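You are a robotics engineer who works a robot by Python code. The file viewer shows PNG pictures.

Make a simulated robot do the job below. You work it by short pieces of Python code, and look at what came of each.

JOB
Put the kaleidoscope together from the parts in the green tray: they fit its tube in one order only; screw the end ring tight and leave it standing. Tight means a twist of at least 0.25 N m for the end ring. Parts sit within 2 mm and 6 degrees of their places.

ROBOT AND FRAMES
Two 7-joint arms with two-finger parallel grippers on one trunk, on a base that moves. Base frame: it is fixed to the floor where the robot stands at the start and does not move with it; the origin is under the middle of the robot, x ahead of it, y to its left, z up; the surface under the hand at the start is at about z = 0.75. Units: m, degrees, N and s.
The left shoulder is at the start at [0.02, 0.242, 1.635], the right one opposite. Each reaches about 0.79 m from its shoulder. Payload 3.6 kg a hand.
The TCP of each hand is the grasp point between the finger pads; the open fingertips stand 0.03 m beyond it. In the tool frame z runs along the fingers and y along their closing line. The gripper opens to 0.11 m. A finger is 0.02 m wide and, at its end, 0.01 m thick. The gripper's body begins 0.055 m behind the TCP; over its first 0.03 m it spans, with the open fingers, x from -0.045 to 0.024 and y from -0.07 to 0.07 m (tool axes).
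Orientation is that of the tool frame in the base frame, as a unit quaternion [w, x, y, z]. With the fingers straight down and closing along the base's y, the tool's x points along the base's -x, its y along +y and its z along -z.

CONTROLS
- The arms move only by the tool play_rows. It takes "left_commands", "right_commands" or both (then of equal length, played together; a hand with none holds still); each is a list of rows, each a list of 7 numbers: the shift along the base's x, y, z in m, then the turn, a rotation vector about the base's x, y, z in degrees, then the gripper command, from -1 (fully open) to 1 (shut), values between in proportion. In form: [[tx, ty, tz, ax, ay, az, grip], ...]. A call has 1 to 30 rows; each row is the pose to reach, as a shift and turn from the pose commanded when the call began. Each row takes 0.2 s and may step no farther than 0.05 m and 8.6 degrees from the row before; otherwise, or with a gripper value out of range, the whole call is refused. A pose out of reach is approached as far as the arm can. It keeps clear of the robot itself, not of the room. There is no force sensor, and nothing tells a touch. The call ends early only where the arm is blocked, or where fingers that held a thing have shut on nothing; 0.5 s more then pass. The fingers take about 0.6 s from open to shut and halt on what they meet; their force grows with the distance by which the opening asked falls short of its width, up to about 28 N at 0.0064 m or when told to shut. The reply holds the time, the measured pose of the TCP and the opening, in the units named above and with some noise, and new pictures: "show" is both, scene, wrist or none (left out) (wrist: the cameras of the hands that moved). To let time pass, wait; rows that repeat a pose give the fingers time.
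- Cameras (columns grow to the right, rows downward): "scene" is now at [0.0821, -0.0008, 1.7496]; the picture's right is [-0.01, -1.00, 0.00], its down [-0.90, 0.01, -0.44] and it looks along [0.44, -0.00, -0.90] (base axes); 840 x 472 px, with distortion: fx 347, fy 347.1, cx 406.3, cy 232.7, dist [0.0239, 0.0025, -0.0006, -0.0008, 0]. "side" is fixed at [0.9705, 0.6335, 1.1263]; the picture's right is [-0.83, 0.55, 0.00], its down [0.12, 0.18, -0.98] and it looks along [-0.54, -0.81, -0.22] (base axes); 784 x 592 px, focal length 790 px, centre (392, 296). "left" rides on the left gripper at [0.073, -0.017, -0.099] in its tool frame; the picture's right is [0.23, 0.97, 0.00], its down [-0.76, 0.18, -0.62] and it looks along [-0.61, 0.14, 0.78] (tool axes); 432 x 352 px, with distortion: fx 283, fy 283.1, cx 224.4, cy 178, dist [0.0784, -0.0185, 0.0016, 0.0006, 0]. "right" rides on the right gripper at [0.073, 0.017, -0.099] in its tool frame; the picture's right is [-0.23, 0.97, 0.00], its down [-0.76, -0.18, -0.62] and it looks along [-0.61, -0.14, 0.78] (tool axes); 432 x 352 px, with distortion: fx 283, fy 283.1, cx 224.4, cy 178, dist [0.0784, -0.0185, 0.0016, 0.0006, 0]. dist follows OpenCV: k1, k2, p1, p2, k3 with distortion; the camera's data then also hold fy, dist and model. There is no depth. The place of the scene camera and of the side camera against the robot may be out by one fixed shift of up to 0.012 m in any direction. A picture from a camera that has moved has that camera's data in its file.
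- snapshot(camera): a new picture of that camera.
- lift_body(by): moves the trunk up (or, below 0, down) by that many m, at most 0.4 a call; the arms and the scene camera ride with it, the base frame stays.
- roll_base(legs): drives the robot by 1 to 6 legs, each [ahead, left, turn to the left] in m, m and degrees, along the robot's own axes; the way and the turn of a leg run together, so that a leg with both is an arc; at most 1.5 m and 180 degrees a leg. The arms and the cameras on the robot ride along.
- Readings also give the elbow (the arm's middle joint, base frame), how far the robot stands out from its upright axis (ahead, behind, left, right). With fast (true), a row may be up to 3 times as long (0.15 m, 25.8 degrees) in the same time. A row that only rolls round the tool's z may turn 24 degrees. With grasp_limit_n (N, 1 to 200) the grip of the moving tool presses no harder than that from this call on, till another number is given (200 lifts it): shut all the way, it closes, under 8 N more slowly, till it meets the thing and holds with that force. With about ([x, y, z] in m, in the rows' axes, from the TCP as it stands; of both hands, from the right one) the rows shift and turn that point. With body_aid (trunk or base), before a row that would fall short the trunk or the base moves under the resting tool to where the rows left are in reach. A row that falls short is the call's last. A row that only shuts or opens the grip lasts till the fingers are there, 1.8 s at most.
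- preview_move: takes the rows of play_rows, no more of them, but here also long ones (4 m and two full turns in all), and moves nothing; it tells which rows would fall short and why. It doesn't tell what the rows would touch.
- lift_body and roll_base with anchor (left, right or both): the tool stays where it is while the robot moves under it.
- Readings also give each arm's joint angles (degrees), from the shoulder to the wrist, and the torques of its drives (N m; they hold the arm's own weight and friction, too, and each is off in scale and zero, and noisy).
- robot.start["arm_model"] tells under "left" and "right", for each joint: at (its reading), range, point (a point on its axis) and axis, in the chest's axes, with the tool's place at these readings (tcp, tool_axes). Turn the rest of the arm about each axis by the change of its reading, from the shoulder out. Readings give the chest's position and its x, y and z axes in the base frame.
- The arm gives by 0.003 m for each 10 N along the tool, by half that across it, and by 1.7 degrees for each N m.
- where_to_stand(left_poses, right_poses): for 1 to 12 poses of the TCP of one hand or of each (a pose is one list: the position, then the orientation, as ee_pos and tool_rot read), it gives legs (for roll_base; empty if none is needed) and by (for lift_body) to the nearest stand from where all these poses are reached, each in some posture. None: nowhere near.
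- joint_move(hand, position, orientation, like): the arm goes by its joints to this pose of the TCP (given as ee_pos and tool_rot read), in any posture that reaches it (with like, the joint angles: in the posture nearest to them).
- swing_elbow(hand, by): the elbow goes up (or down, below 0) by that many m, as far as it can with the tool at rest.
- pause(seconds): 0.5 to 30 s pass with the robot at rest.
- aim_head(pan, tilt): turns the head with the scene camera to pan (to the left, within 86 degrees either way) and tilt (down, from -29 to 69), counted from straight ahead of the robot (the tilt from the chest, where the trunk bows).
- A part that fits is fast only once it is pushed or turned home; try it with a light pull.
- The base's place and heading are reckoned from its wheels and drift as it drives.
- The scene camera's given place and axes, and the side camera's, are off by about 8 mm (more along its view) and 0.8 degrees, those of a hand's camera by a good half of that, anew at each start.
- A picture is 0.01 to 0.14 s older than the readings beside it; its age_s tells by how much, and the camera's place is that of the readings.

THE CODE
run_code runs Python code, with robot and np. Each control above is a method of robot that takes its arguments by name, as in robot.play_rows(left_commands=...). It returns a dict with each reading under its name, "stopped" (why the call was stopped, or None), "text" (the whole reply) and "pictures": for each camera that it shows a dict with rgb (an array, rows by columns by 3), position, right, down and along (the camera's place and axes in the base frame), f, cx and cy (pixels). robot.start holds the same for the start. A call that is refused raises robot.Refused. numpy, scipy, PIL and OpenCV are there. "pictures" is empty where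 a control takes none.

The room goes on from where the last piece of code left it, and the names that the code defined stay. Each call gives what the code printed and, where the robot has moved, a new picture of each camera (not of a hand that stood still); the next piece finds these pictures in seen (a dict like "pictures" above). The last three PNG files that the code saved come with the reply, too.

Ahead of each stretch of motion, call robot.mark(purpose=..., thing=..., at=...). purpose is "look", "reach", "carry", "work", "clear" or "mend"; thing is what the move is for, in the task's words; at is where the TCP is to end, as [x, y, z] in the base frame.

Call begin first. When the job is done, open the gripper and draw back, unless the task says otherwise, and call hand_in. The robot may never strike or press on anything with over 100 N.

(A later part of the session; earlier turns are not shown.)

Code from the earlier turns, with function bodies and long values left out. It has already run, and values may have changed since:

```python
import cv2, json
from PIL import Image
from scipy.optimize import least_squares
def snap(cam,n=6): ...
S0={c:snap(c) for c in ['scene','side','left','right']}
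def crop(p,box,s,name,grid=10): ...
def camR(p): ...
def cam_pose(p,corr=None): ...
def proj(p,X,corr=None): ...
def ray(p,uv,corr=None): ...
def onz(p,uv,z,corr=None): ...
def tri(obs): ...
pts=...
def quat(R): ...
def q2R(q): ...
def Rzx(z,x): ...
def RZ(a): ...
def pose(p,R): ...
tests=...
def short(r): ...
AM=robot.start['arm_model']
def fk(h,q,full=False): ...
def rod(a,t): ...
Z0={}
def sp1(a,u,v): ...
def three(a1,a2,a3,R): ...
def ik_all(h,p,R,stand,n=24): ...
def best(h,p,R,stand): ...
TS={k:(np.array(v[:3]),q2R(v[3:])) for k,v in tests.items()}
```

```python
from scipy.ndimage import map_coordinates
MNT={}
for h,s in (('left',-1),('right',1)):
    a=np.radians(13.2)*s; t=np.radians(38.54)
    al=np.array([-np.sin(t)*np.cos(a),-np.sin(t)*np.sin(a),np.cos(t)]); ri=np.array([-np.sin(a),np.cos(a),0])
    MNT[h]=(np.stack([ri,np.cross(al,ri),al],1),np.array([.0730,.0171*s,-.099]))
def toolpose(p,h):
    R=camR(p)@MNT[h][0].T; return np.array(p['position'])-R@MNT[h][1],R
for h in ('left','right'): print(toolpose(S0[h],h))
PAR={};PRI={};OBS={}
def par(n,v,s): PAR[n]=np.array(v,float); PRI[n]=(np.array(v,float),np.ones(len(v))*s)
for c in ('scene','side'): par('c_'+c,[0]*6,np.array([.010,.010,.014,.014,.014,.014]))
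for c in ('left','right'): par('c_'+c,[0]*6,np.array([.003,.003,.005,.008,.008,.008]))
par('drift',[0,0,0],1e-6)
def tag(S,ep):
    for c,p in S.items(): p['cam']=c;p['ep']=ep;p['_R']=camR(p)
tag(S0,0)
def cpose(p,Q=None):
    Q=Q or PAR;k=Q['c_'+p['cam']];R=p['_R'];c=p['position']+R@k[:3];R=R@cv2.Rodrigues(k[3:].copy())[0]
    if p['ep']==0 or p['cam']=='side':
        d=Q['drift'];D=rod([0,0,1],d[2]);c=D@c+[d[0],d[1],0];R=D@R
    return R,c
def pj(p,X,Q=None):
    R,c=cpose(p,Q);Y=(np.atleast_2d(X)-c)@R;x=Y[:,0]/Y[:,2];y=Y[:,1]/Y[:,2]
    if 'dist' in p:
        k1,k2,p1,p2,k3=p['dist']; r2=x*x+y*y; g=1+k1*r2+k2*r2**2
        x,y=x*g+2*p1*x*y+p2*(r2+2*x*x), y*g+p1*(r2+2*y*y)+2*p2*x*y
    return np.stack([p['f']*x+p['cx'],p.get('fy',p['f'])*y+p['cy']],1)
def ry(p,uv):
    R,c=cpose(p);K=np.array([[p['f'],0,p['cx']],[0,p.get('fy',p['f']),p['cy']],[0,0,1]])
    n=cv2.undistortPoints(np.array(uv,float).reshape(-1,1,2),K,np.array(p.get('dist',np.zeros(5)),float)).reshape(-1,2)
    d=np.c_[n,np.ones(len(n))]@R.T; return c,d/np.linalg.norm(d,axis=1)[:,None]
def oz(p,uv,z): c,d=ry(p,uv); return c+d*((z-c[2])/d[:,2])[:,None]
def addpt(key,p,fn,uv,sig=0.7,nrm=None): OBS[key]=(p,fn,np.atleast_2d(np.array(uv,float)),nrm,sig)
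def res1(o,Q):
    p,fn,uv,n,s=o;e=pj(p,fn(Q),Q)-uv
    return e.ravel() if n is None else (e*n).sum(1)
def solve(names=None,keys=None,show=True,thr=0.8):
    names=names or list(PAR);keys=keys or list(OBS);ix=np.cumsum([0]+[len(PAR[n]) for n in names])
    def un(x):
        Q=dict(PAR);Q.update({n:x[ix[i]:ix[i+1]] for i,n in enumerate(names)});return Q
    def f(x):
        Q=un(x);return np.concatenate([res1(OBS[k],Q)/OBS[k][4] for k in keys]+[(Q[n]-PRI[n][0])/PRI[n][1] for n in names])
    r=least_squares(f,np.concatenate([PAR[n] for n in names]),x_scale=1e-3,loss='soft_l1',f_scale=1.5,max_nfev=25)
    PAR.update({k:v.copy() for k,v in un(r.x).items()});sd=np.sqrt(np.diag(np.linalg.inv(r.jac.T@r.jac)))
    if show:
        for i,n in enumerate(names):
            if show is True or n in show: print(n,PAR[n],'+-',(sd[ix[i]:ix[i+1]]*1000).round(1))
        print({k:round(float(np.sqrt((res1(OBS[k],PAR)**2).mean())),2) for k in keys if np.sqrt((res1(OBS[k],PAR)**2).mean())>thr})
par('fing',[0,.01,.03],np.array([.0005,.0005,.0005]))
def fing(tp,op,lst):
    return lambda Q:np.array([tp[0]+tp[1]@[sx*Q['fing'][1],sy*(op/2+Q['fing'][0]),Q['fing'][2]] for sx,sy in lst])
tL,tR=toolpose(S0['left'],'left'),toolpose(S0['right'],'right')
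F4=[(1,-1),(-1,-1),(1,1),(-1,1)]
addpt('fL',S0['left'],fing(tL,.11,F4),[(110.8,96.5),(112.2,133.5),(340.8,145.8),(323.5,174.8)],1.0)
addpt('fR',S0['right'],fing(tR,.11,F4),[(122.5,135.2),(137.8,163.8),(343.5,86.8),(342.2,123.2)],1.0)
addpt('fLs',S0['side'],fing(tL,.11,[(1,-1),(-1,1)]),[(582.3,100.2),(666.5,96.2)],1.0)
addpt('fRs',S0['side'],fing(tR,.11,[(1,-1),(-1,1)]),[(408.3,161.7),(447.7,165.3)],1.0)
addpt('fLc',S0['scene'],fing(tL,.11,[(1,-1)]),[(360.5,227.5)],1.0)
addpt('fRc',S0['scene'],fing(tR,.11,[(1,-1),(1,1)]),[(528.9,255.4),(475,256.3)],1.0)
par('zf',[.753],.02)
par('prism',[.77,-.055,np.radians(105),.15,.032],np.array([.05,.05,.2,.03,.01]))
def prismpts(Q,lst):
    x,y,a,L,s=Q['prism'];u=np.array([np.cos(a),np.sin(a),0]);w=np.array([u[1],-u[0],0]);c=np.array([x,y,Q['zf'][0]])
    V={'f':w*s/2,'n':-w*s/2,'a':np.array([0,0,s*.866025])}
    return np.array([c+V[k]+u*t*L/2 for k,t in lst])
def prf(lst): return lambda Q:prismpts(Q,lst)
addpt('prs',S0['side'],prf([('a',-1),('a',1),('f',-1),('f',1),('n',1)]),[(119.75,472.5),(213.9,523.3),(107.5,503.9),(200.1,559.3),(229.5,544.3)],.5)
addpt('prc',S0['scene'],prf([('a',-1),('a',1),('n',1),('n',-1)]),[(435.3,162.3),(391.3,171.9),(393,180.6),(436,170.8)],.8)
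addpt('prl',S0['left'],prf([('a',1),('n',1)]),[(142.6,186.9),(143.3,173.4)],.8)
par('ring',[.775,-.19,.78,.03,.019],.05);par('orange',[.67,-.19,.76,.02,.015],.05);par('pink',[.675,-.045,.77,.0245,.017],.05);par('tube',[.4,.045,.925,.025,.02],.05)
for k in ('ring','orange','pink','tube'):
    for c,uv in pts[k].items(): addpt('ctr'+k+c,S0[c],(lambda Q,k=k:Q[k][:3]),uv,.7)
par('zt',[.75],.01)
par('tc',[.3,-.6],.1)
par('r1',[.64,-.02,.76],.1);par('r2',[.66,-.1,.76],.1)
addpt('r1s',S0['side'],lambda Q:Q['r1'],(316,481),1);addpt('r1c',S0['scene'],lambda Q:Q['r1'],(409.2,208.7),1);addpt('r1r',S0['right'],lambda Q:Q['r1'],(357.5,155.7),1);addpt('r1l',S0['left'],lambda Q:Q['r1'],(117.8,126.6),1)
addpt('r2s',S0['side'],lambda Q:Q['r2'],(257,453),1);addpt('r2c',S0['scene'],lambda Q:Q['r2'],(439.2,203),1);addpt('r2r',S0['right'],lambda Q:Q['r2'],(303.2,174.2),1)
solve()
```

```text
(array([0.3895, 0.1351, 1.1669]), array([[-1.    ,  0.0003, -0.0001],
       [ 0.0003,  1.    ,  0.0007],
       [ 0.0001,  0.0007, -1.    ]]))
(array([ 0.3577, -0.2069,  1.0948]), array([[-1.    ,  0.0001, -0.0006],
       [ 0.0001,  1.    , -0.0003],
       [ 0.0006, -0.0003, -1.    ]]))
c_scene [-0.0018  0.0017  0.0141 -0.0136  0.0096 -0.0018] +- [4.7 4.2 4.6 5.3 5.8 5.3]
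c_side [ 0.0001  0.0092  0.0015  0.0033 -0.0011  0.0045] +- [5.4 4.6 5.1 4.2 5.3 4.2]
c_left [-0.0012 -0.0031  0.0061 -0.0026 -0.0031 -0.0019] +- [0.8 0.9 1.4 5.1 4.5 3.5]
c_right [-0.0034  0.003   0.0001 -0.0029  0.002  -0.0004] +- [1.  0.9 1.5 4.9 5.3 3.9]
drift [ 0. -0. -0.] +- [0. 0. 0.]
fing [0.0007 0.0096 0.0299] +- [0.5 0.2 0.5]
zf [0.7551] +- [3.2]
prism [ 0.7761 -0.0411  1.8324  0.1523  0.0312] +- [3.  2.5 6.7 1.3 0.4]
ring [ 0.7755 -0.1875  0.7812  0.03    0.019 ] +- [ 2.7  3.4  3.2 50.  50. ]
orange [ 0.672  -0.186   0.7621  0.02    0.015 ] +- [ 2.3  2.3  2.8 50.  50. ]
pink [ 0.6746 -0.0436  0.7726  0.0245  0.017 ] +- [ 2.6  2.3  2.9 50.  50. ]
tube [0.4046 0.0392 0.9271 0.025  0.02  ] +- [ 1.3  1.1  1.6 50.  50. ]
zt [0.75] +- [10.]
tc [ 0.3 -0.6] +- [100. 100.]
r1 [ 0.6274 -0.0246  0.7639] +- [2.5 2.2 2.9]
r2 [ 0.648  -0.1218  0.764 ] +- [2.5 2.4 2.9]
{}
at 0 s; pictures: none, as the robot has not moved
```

```python
PAR.pop('tc');PRI.pop('tc')
def edges(key,p,fn3,ts,w=2.0,sig=None,minc=12):
    # fn3(Q,ts)->points on a model curve
    ts=np.array(ts,float);uv=pj(p,fn3(PAR,ts));t=pj(p,fn3(PAR,ts+1e-3))-uv;t/=np.linalg.norm(t,axis=1)[:,None];n=np.c_[t[:,1],-t[:,0]]
    if '_f' not in p: p['_f']=cv2.GaussianBlur(p['rgb'].astype(np.float32),(0,0),0.5)
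    im=p['_f'];H,W=im.shape[:2];s=np.arange(-w-.6,w+.61,.1);G=uv[:,None]+n[:,None]*s[None,:,None]
    pr=0
    for o in (-.7,0,.7):
        g=G+t[:,None]*o;pr=pr+np.stack([map_coordinates(im[...,c],[g[...,1],g[...,0]],order=1,mode='nearest') for c in range(3)],-1)/3
    d=np.linalg.norm(pr[:,12:]-pr[:,:-12],axis=2);s2=s[6:-6];j=d.argmax(1);m=d.max(1)
    ok=(j>0)&(j<len(s2)-1)&(m>minc)&(uv[:,0]>2)&(uv[:,0]<W-3)&(uv[:,1]>2)&(uv[:,1]<H-3)
    if '_mask' in p: ok&=p['_mask'][np.clip(uv[:,1].round().astype(int),0,H-1),np.clip(uv[:,0].round().astype(int),0,W-1)]==0
    wt=np.clip(d-.7*m[:,None],0,None)*(abs(s2[None]-s2[j][:,None])<1.0);off=(wt*s2).sum(1)/np.maximum(wt.sum(1),1e-9)
    if ok.sum()<2: OBS.pop(key,None);return 0
    tt=ts[ok];addpt(key,p,lambda Q:fn3(Q,tt),(uv+n*off[:,None])[ok],sig or max(.4,.15*np.sqrt(ok.sum())),n[ok]);return ok.sum()
def circ(g):
    def f(Q,ts):
        x,y,z,r=g(Q);a=np.radians(ts);return np.c_[x+r*np.cos(a),y+r*np.sin(a),np.full(len(a),z)]
    return f
def line(g):
    def f(Q,ts):
        A,B=g(Q);return A+np.outer(ts,B-A)
    return f
def az(p,xy): c=cpose(p)[1];return np.degrees(np.arctan2(c[1]-xy[1],c[0]-xy[0]))
def sil(p,g,s):
    c=cpose(p)[1]
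    def h(Q):
        x,y,z0,z1,r=g(Q);d=np.hypot(c[0]-x,c[1]-y);a=np.arctan2(c[1]-y,c[0]-x)+s*np.arccos(min(r/d,1))
        return np.array([x+r*np.cos(a),y+r*np.sin(a),z0]),np.array([x+r*np.cos(a),y+r*np.sin(a),z1])
    return line(h)
ALL=np.arange(0,360,12.)
def part_edges(v,p,k,w=2,sides=False,inner=True,ts=ALL):
    edges(v+k+'o',p,circ(lambda Q:Q[k][:4]),ts,w)
    if inner: edges(v+k+'i',p,circ(lambda Q:Q[k][[0,1,2,4]]),ts,w)
    if sides:
        zb=(lambda Q:Q['zf'][0]+Q['step'][0]) if k=='pink' else (lambda Q:Q['zf'][0])
        edges(v+k+'b',p,circ(lambda Q:(Q[k][0],Q[k][1],zb(Q),Q[k][3])),az(p,PAR[k])+np.arange(-60,61,10),w)
def prism_edges(v,p,lst,w=2):
    for a,b in lst: edges(v+'pr'+str(a)+str(b),p,line(prf([a,b])),np.linspace(.04,.96,24) if a[1]!=b[1] else np.linspace(.15,.85,6),w)
par('step',[.005],.005);par('hole',[.012,.02,np.radians(-90)],np.array([.01,.005,.3]));par('foot',[.035],.005)
def holev(Q,i,k='tube'):
    d,r,a=Q['hole'];a=a+i*2*np.pi/3;return Q[k][:3]+[r*np.cos(a),r*np.sin(a),-d]
def hole_edges(v,p,w=2,rng={}):
    for i in range(3): edges(v+'hole%d'%i,p,line(lambda Q,i=i:(holev(Q,i),holev(Q,i+1))),np.linspace(*rng.get(i,(.18,.82)),9),w)
def tube_sil(v,p,w=2,ts=np.linspace(0,1,14),ss=(-1,1)):
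    for s in ss: edges(v+'sil%d'%s,p,sil(p,lambda Q:(Q['tube'][0],Q['tube'][1],Q['tube'][2]-.005,Q['tube'][2]-.155,Q['tube'][3]),s),ts,w)
def overlay(p,box,s,name,extra=[]):
    crop(p,box,s,name,10 if s>=5 else 20);a=np.array(Image.open(name))
    def dot(uv,col):
        for u,v in uv: cv2.circle(a,(int((u-box[0]+.5)*s),int((v-box[1]+.5)*s)),2,col,-1)
    for k,o in OBS.items():
        if o[0] is p: dot(o[2],(255,0,0));dot(pj(p,o[1](PAR)),(0,255,255))
    for X in extra: dot(pj(p,X),(255,255,0))
    Image.fromarray(a).save(name)
for it,w in enumerate((2.5,1.5,1.2)):
    for k in ('ring','orange','pink','tube'):
        for c in pts[k]: part_edges('0'+c,S0[c],k,min(w,1.3) if c=='scene' else w,sides=(c=='side' and k!='tube'),inner=c!='scene')
    prism_edges('0side',S0['side'],[(('a',-1),('a',1)),(('f',-1),('f',1)),(('f',-1),('a',-1))],w)
    hole_edges('0left',S0['left'],w+.5);hole_edges('0scene',S0['scene'],1.3);tube_sil('0side',S0['side'],w)
    ft=circ(lambda Q:(Q['tube'][0],Q['tube'][1],Q['zt'][0],Q['foot'][0]))
    edges('0sidefoot',S0['side'],ft,az(S0['side'],PAR['tube'])+np.arange(-80,81,10),w+1)
    solve(show=it==2)
overlay(S0['left'],(100,0,200,70),12,'a.png');overlay(S0['side'],(80,420,320,570),6,'b.png');overlay(S0['side'],(470,290,580,490),5,'c.png')
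print(np.degrees(PAR['hole'][2]),np.degrees(PAR['prism'][2]))
```

```text
c_scene [-0.0056  0.0006  0.0134 -0.0142  0.014   0.0014] +- [4.  3.4 3.3 3.9 4.8 3.6]
c_side [-0.0055  0.0136 -0.0028  0.0072  0.0041  0.0044] +- [3.9 2.7 3.8 2.5 3.7 1.8]
c_left [-0.001  -0.0029  0.0064 -0.0013 -0.0048 -0.0013] +- [0.7 0.7 1.2 3.8 3.6 2.9]
c_right [-0.0025  0.0026  0.0004 -0.0052 -0.0026 -0.0045] +- [0.8 0.7 1.3 2.8 4.3 3.1]
drift [ 0. -0. -0.] +- [0. 0. 0.]
fing [0.0006 0.0095 0.0299] +- [0.4 0.2 0.5]
zf [0.7519] +- [1.8]
prism [ 0.7781 -0.0435  1.8262  0.1535  0.0319] +- [2.4 1.8 5.1 0.9 0.2]
ring [ 0.7767 -0.1908  0.7792  0.029   0.0183] +- [2.1 2.1 1.7 0.3 0.3]
orange [ 0.6727 -0.1882  0.7586  0.0186  0.0175] +- [1.8 1.7 1.7 0.2 0.3]
pink [ 0.6764 -0.0449  0.7705  0.0246  0.0172] +- [2.  1.7 1.8 0.2 0.2]
tube [0.4054 0.0394 0.9267 0.025  0.0207] +- [0.9 0.8 1.2 0.1 0.2]
zt [0.7486] +- [1.9]
r1 [ 0.6286 -0.026   0.7614] +- [2.1 1.8 2. ]
r2 [ 0.6492 -0.1233  0.7621] +- [2.1 2.2 2.1]
step [0.0047] +- [0.4]
hole [ 0.0118  0.0199 -1.5895] +- [ 0.6  0.2 11.8]
foot [0.0356] +- [0.6]
{'ctrorangeside': 0.95, 'ctrtubeleft': 0.93}
-91.07159723120826 104.63378515629299
at 0 s; pictures: a.png, b.png, c.png
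```

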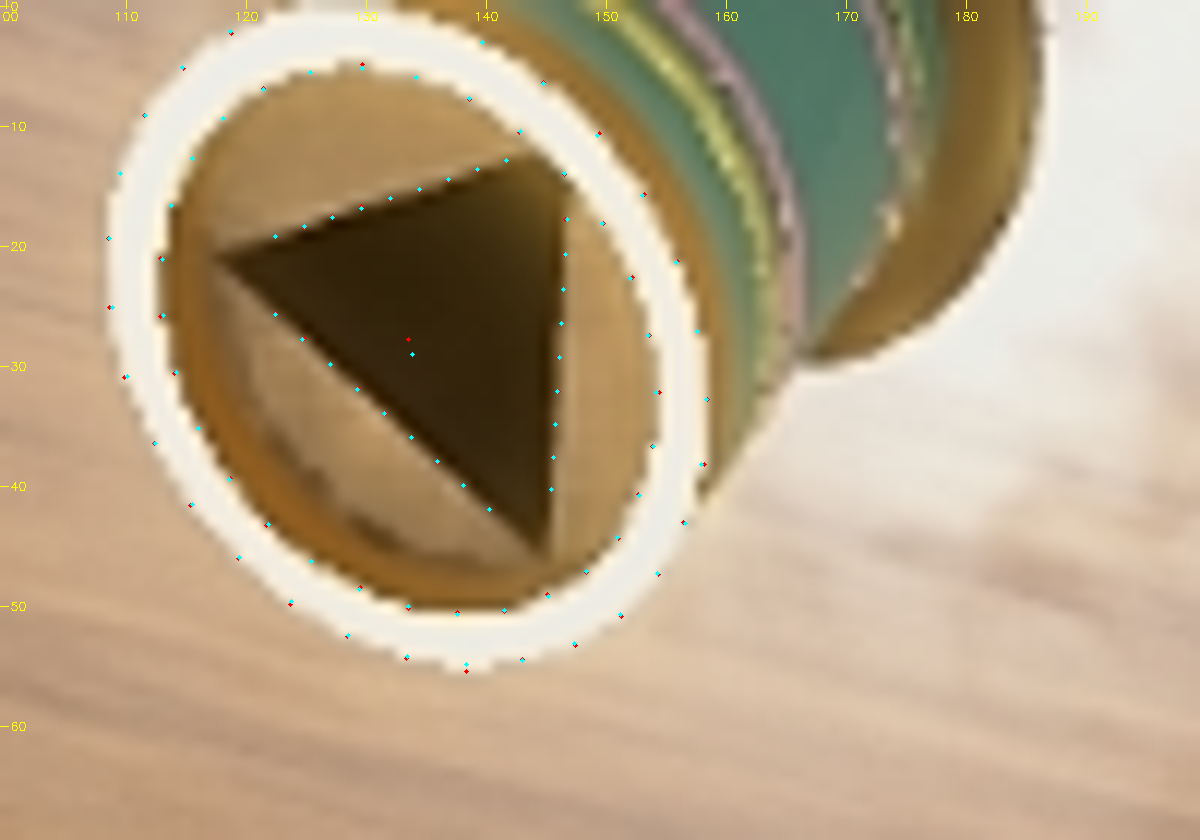

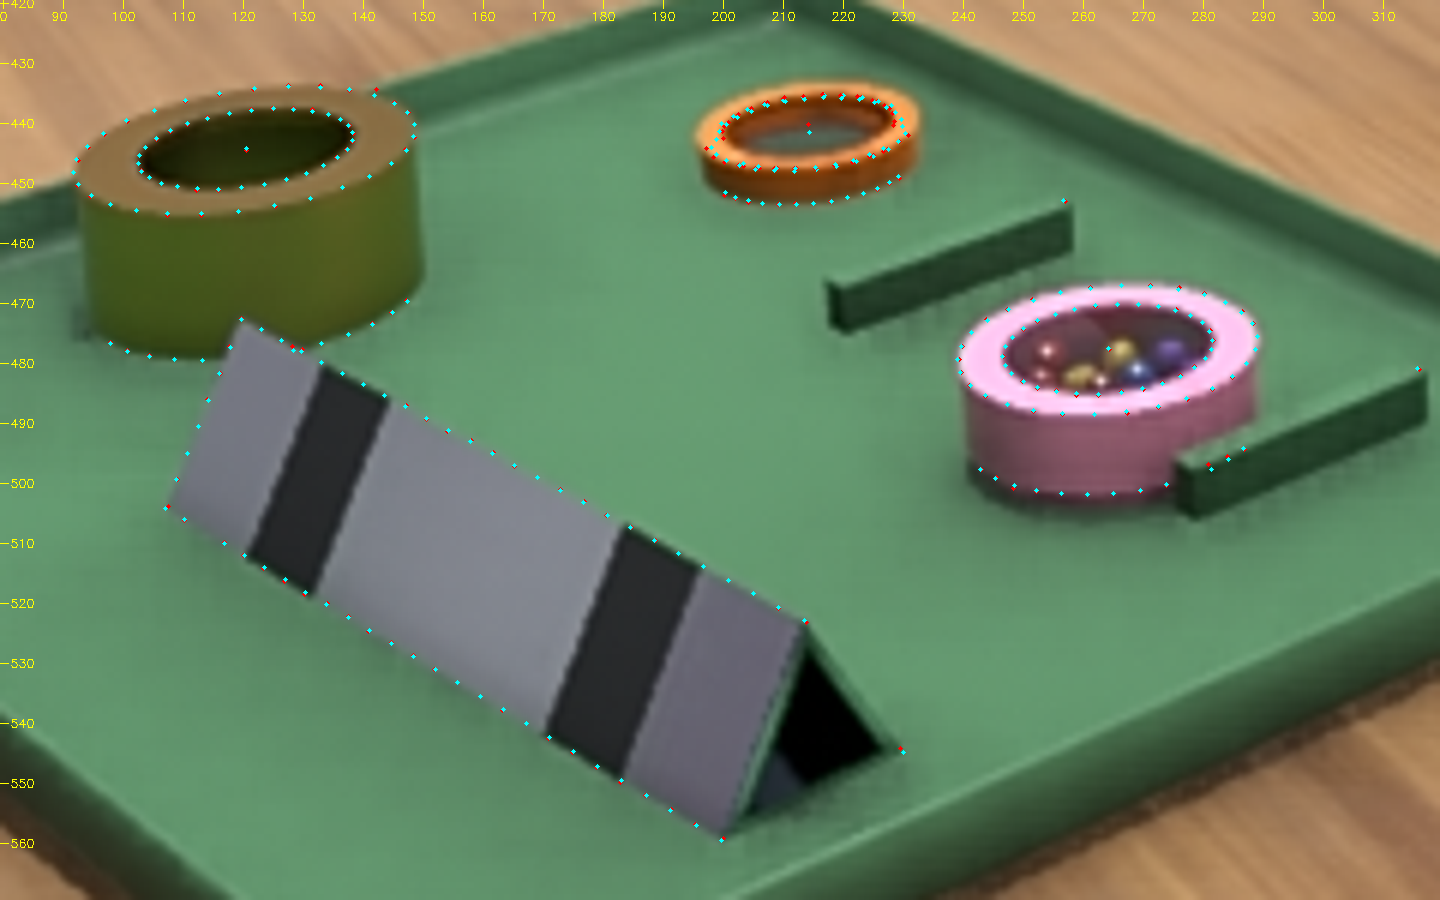

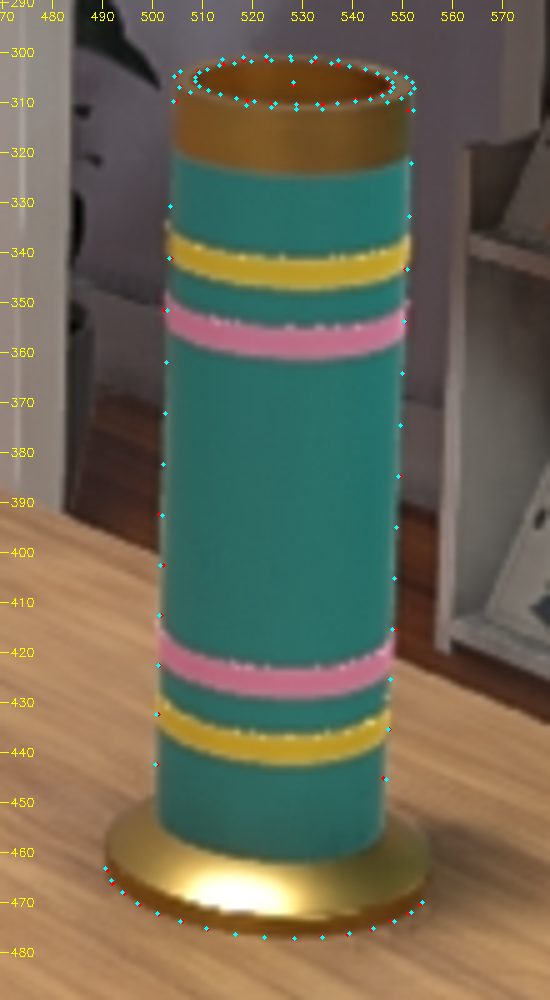

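```python
for k in [k for k in OBS if k.startswith('ctr')]: OBS.pop(k)
PAR['orange'][2:]=[PAR['zf'][0]+.0072,.0200,.0152]
PAR['orange'][:2]=oz(S0['side'],(214.2,440.3),PAR['orange'][2])[0,:2]
for c in pts['orange']: part_edges('0'+c,S0[c],'orange',1.0,sides=c=='side',inner=c!='scene')
solve(show=['orange','zf'])
LOG=[]
def rep(r,hs=('left','right')):
    global last;last=r;LOG.append({k:v for k,v in r.items() if k!='pictures'})
    print('t',r['t'],'stopped',r['stopped'],'chest',r.get('chest position'),'base',r.get('robot x, y, heading'))
    for h in hs: print(h,r[h+'_ee_pos'],r[h+'_tool_rot'],'op',r[h+'_opening'],'\n   q',r[h+'_joint angles'],'tq',r[h+'_joint torques'],'el',r[h+'_elbow'])
robot.mark(purpose='reach',thing='mirror prism',at=[0.762,0.018,0.783])
th=np.radians(45);a,b=np.sin(th)/th,(1-np.cos(th))/th;v=np.linalg.solve([[a,-b],[b,a]],[.122,-.05])
rep(robot.roll_base(legs=[[float(v[0]),float(v[1]),45]]))
```

```text
zf [0.7521] +- [1.8]
orange [ 0.6719 -0.1904  0.7593  0.0204  0.0157] +- [1.8 1.7 1.7 0.2 0.2]
{}
t 3.2 stopped None chest [0.122, -0.0532, 1.6344] base [0.1253, -0.0479, 42.3]
left [0.3184, 0.3087, 1.1688] [0.0, -0.361, 0.933, 0.001] op 0.1102 
   q [12.3, -1.6, -17.7, 87.8, 45.9, -124.5, 61.6] tq [10.44, -2.96, -0.85, 6.72, 0.0, -0.12, 0.2] el [0.0576, 0.1903, 1.3375]
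right [0.5235, 0.0328, 1.095] [0.0, -0.361, 0.933, 0.0] op 0.1102 
   q [4.3, 1.9, -8.7, 83.8, 36.3, -106.3, 42.2] tq [7.63, 0.0, 0.12, 6.28, -0.04, 0.06, 0.01] el [0.3417, -0.1876, 1.327]
at 3 s; pictures: scene, right, left, side
```

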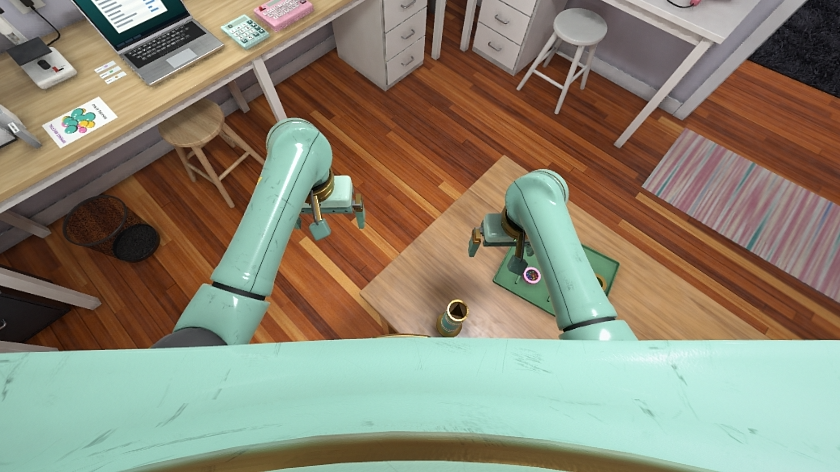

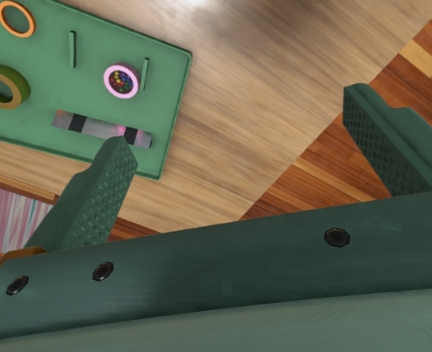

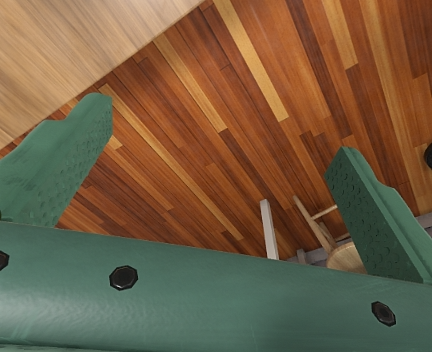

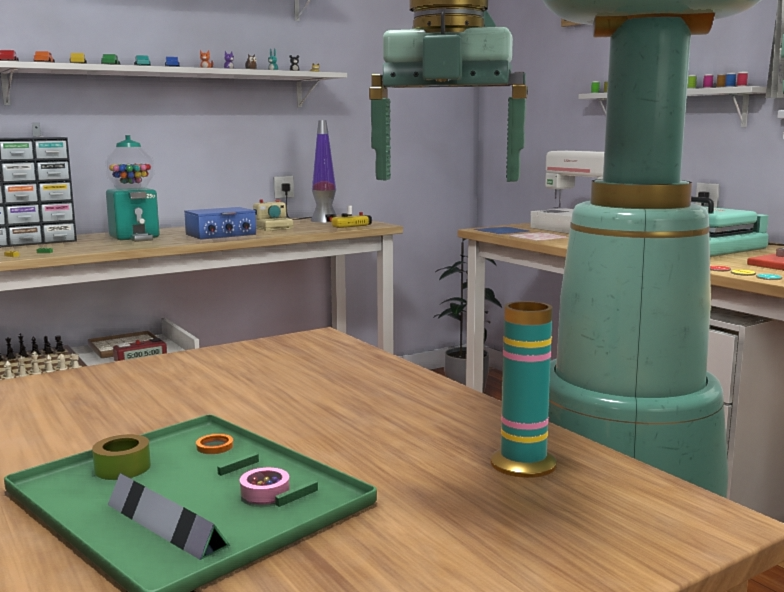

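```python
V={0:S0}
def grab(i,cams=('scene','side','left','right'),n=4):
    V[i]={c:snap(c,n) for c in cams};tag(V[i],1);return V[i]
grab(1);print(V[1]['side']['position'],V[1]['side']['along'])
rep(robot.lift_body(by=-0.16))
grab(2);
```

```text
[0.9704 0.6336 1.1263] [-0.5402 -0.8128 -0.2181]
t 5.7 stopped None chest [0.1258, -0.0501, 1.4747] base [0.1252, -0.0479, 42.2]
left [0.319, 0.3096, 1.0088] [0.0, -0.361, 0.933, 0.001] op 0.1102 
   q [12.2, -1.6, -17.8, 88.8, 46.1, -125.1, 62.1] tq [10.73, -2.28, -1.33, 6.5, -0.03, -0.05, 0.12] el [0.0574, 0.1886, 1.1743]
right [0.5255, 0.0341, 0.9348] [0.0, -0.36, 0.933, 0.0] op 0.1102 
   q [4.2, 1.9, -8.6, 84.6, 36.3, -106.6, 42.2] tq [8.3, -0.08, -0.11, 5.81, -0.08, 0.05, -0.01] el [0.3436, -0.1902, 1.1633]
at 6 s; pictures: scene, right, left, side
```

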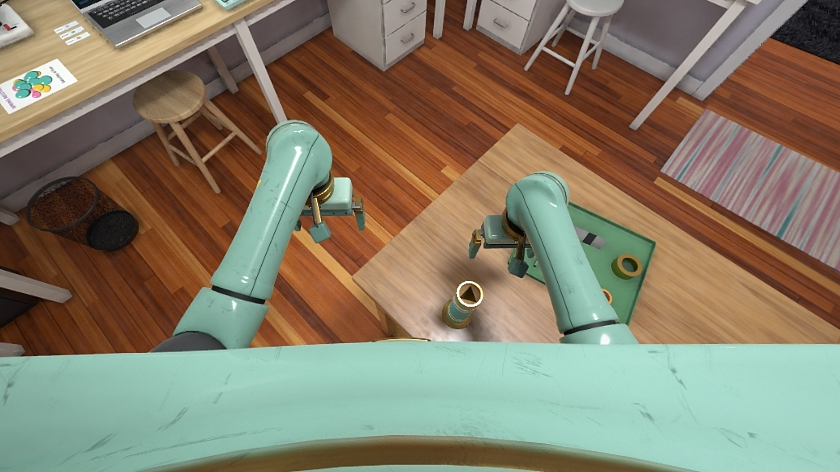

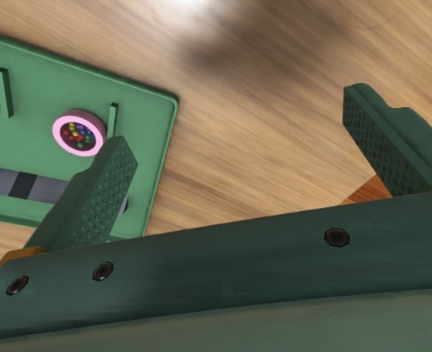

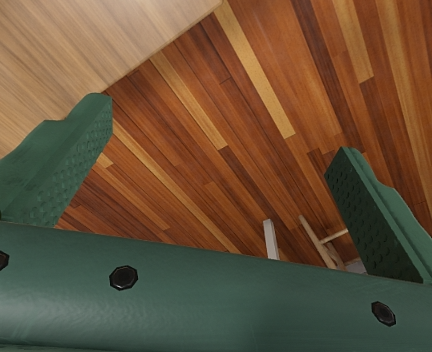

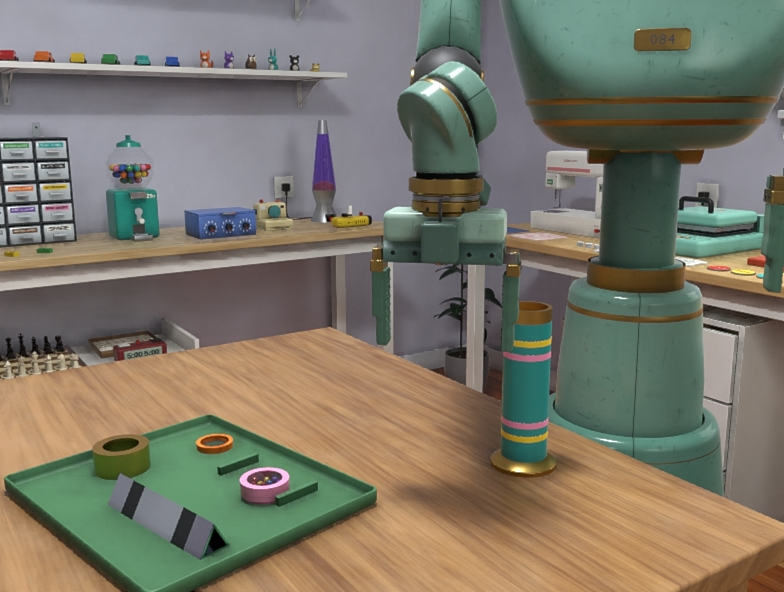

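```python
r=robot.lift_body(by=-0.235,anchor='both');rep(r);print(r['text'][:300])
grab(3);
```

```text
t 6.9 stopped None chest [0.1269, -0.0482, 1.4405] base [0.1252, -0.0479, 42.2]
left [0.319, 0.3102, 1.0082] [0.0, -0.361, 0.933, 0.001] op 0.1102 
   q [12.1, -5.4, -13.9, 94.8, 48.8, -136.4, 65.3] tq [10.76, -2.84, -1.55, 6.29, -0.06, -0.05, 0.15] el [0.0688, 0.1757, 1.1435]
right [0.5253, 0.0344, 0.9345] [0.0, -0.36, 0.933, 0.0] op 0.1102 
   q [3.3, -0.4, -5.9, 92.3, 38.9, -116.6, 44.9] tq [8.1, -0.36, -0.39, 5.9, -0.09, 0.07, -0.01] el [0.3307, -0.179, 1.1281]
t: 6.9
left_ee_pos: [0.319, 0.3102, 1.0082]
left_tool_rot: [0.0, -0.361, 0.933, 0.001]
left_opening: 0.1102
left_joint angles: [12.1, -5.4, -13.9, 94.8, 48.8, -136.4, 65.3]
left_joint torques: [10.76, -2.84, -1.55, 6.29, -0.06, -0.05, 0.15]
left_elbow: [0.0688, 0.1757, 1.1435]
left hand out of reach
at 7 s; pictures: scene, side
```

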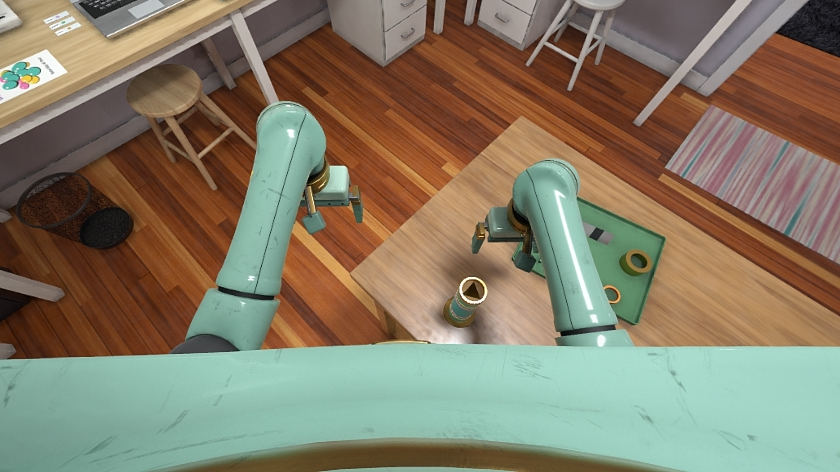

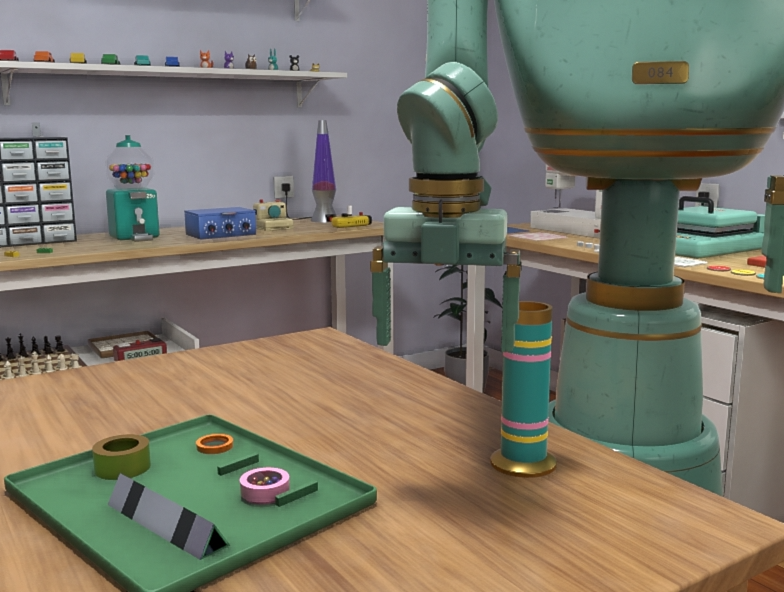

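```python
print(r['text'])
PRI['drift']=(np.zeros(3),np.array([.005,.005,.02]))
def handmask(p):
    a=p['rgb'].astype(int);m=np.zeros(a.shape[:2],np.uint8)
    poly={'right':[[(0,250),(20,243),(70,170),(105,133),(125,131),(142,163),(112,237),(385,193),(338,125),(340,82),(365,79),(432,115),(432,352),(0,352)]],
          'left':[[(0,152),(40,116),(62,116),(88,89),(114,92),(116,135),(60,224),(360,270),(319,176),(339,141),(360,146),(432,225),(432,352),(0,352)]]}[p['cam']]
    cv2.fillPoly(m,[np.array(q,np.int32) for q in poly],1);p['_mask']=m
def modelpts():
    X=[circ(lambda Q:Q[k][:4])(PAR,ALL) for k in ('ring','orange','pink','tube')]
    X+=[line(prf([(k,-1),(k,1)]))(PAR,np.linspace(0,1,10)) for k in 'afn'];return X
overlay(V[1]['right'],(0,0,200,180),6,'a.png',modelpts())
overlay(V[3]['scene'],(430,200,680,340),5,'b.png',modelpts())
overlay(V[2]['side'],(360,240,570,360),6,'c.png',[fing(toolpose(V[2]['right'],'right'),.11,F4)(PAR)])
```

```text
t: 6.9
left_ee_pos: [0.319, 0.3102, 1.0082]
left_tool_rot: [0.0, -0.361, 0.933, 0.001]
left_opening: 0.1102
left_joint angles: [12.1, -5.4, -13.9, 94.8, 48.8, -136.4, 65.3]
left_joint torques: [10.76, -2.84, -1.55, 6.29, -0.06, -0.05, 0.15]
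left_elbow: [0.0688, 0.1757, 1.1435]
left hand out of reach, approached as far as the arm can: row 1
right_ee_pos: [0.5253, 0.0344, 0.9345]
right_tool_rot: [0.0, -0.36, 0.933, 0.0]
right_opening: 0.1102
right_joint angles: [3.3, -0.4, -5.9, 92.3, 38.9, -116.6, 44.9]
right_joint torques: [8.1, -0.36, -0.39, 5.9, -0.09, 0.07, -0.01]
right_elbow: [0.3307, -0.179, 1.1281]
trunk travel left (down, up): [-0.553, 0.21]
robot x, y, heading: [0.1252, -0.0479, 42.2]
stands out: [0.446, 0.327, 0.3, 0.296]
chest position: [0.1269, -0.0482, 1.4405]
chest axes: [[0.7403, 0.6721, -0.0144], [-0.6722, 0.7404, 0.0], [0.0106, 0.0096, 0.9999]]
head pan, tilt: [-0.6, 64.0]
at 7 s; pictures: a.png, b.png, c.png
```

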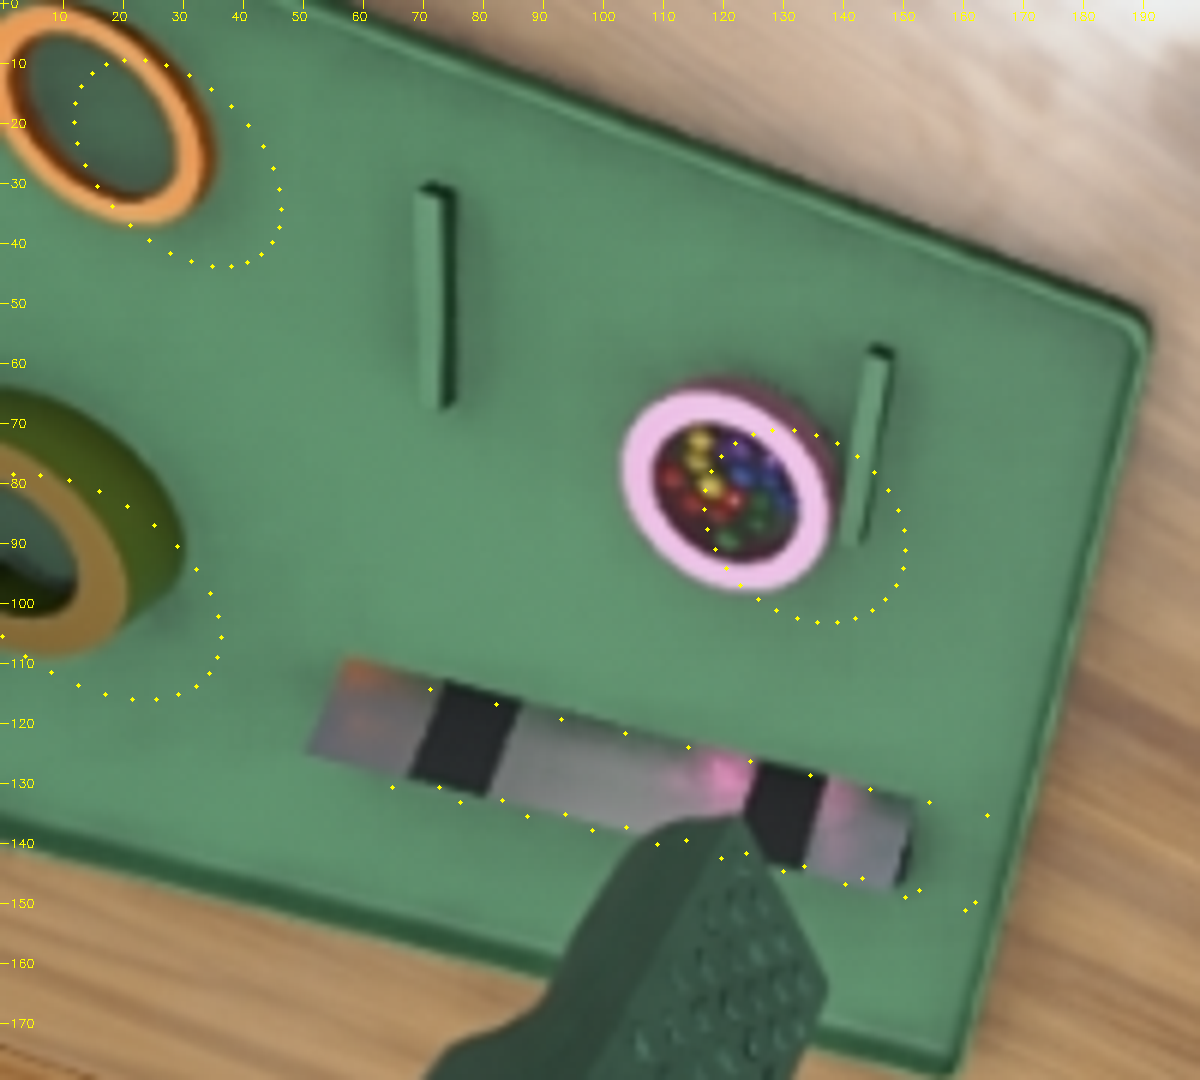

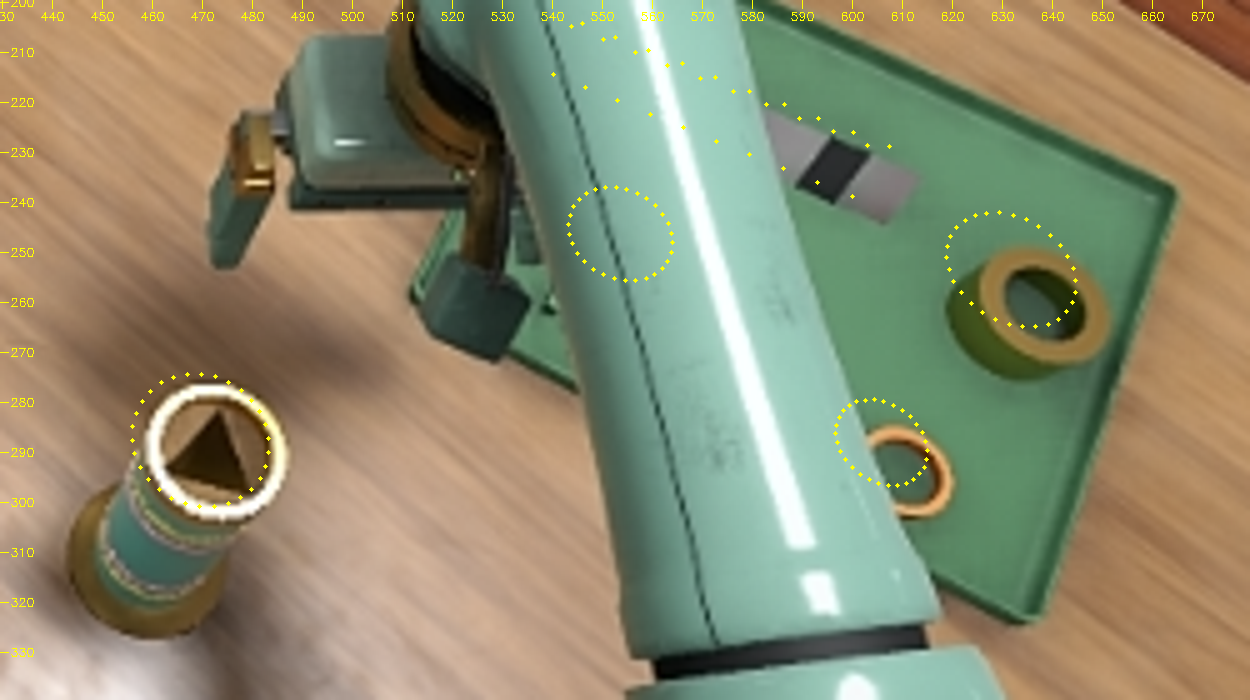

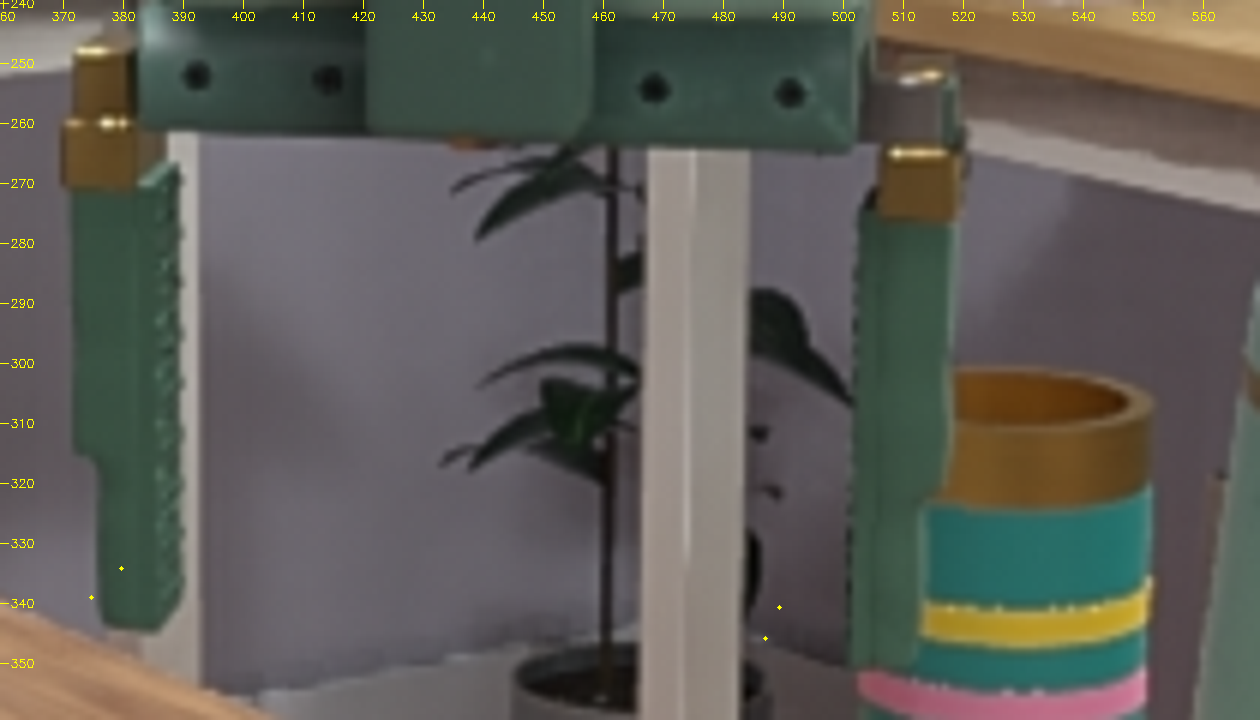

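```python
def ctr(k): return lambda Q:Q[k][:3]
addpt('m1',V[1]['right'],ctr('pink'),(120.3,81.2),1.5);addpt('m2',V[1]['right'],ctr('orange'),(15.5,19.5),2)
addpt('m3',V[3]['scene'],ctr('tube'),(472.7,290),1);addpt('m4',V[3]['scene'],ctr('ring'),(638.3,260.8),1)
addpt('1pr',V[1]['right'],prf([('n',-1),('a',-1),('n',1),('a',1)]),[(57,108.7),(50,124.8),(152,132.3),(148.2,147.3)],.8)
addpt('1r1',V[1]['right'],lambda Q:Q['r1'],(146,59.2),1);addpt('1r2',V[1]['right'],lambda Q:Q['r2'],(71,32),1)
addpt('2fRs',V[2]['side'],fing(toolpose(V[2]['right'],'right'),.11,[(-1,-1),(1,-1),(-1,1)]),[(385.8,345),(390.3,340),(500.5,350.8)],.8)
solve(show=False)
for i in (1,2,3): handmask(V[i]['right'])
for k in ('m1','m2','m3','m4'): OBS.pop(k)
for w in (2,1.2):
    for k in ('ring','orange','pink'): part_edges('1right',V[1]['right'],k,w)
    part_edges('2right',V[2]['right'],'pink',w+.5)
    for i in (1,2): prism_edges('%dright'%i,V[i]['right'],[(('n',-1),('n',1))],w)
    prism_edges('2right',V[2]['right'],[(('a',-1),('a',1))],w)
    for i in (2,3):
        part_edges('%dscene'%i,V[i]['scene'],'tube',1.0);part_edges('%dscene'%i,V[i]['scene'],'ring',1.5);hole_edges('%dscene'%i,V[i]['scene'],1.2)
    solve(show=w<2)
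overlay(V[2]['right'],(0,60,200,230),6,'a.png',modelpts())
overlay(V[3]['scene'],(430,200,680,340),5,'b.png',modelpts())
overlay(V[1]['side'],(355,70,545,200),6,'c.png',[fing(toolpose(V[1]['right'],'right'),.11,F4)(PAR)])
```

```text
c_scene [-0.0035  0.004   0.0141 -0.0088  0.0094 -0.0134] +- [1.3 1.7 1.7 2.1 2.3 2.5]
c_side [-0.0018  0.0073 -0.0076  0.0015 -0.0001  0.0071] +- [4.4 1.8 2.8 1.7 3.9 1.6]
c_left [ 0.0084 -0.0065  0.0054 -0.0061 -0.0143 -0.035 ] +- [0.9 0.8 1.1 3.1 3.6 3.5]
c_right [ 0.0044  0.0035  0.004  -0.0118 -0.0031 -0.0099] +- [0.7 0.7 0.9 1.8 2.6 2.5]
drift [ 0.0014  0.0047 -0.0278] +- [0.7 1.  1.4]
fing [-0.0001  0.0096  0.0299] +- [0.3 0.2 0.5]
zf [0.7559] +- [1.]
prism [ 0.7813 -0.0557  1.8047  0.1529  0.032 ] +- [1.5 1.4 4.1 0.7 0.2]
ring [ 0.7763 -0.2023  0.783   0.029   0.0185] +- [1.4 1.5 1.  0.2 0.2]
orange [ 0.6724 -0.1984  0.7627  0.0206  0.0159] +- [1.2 1.2 1.  0.2 0.2]
pink [ 0.679  -0.0557  0.7734  0.0245  0.0174] +- [1.2 1.1 1.  0.1 0.1]
tube [0.4078 0.0339 0.9281 0.0252 0.0207] +- [0.7 0.7 0.9 0.1 0.1]
zt [0.7492] +- [1.2]
r1 [ 0.6322 -0.0354  0.7645] +- [1.4 1.3 1.4]
r2 [ 0.6503 -0.1326  0.7651] +- [1.4 1.4 1.5]
step [0.0035] +- [0.3]
hole [ 0.0116  0.02   -1.5988] +- [0.5 0.1 9.9]
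foot [0.036] +- [0.6]
{'fR': 1.25, 'fLs': 5.4, 'fRs': 0.85, 'fLc': 2.17, 'fRc': 1.7, 'r1l': 1.01, '0rightorangeo': 0.82, '2fRs': 3.37}
at 7 s; pictures: a.png, b.png, c.png
```

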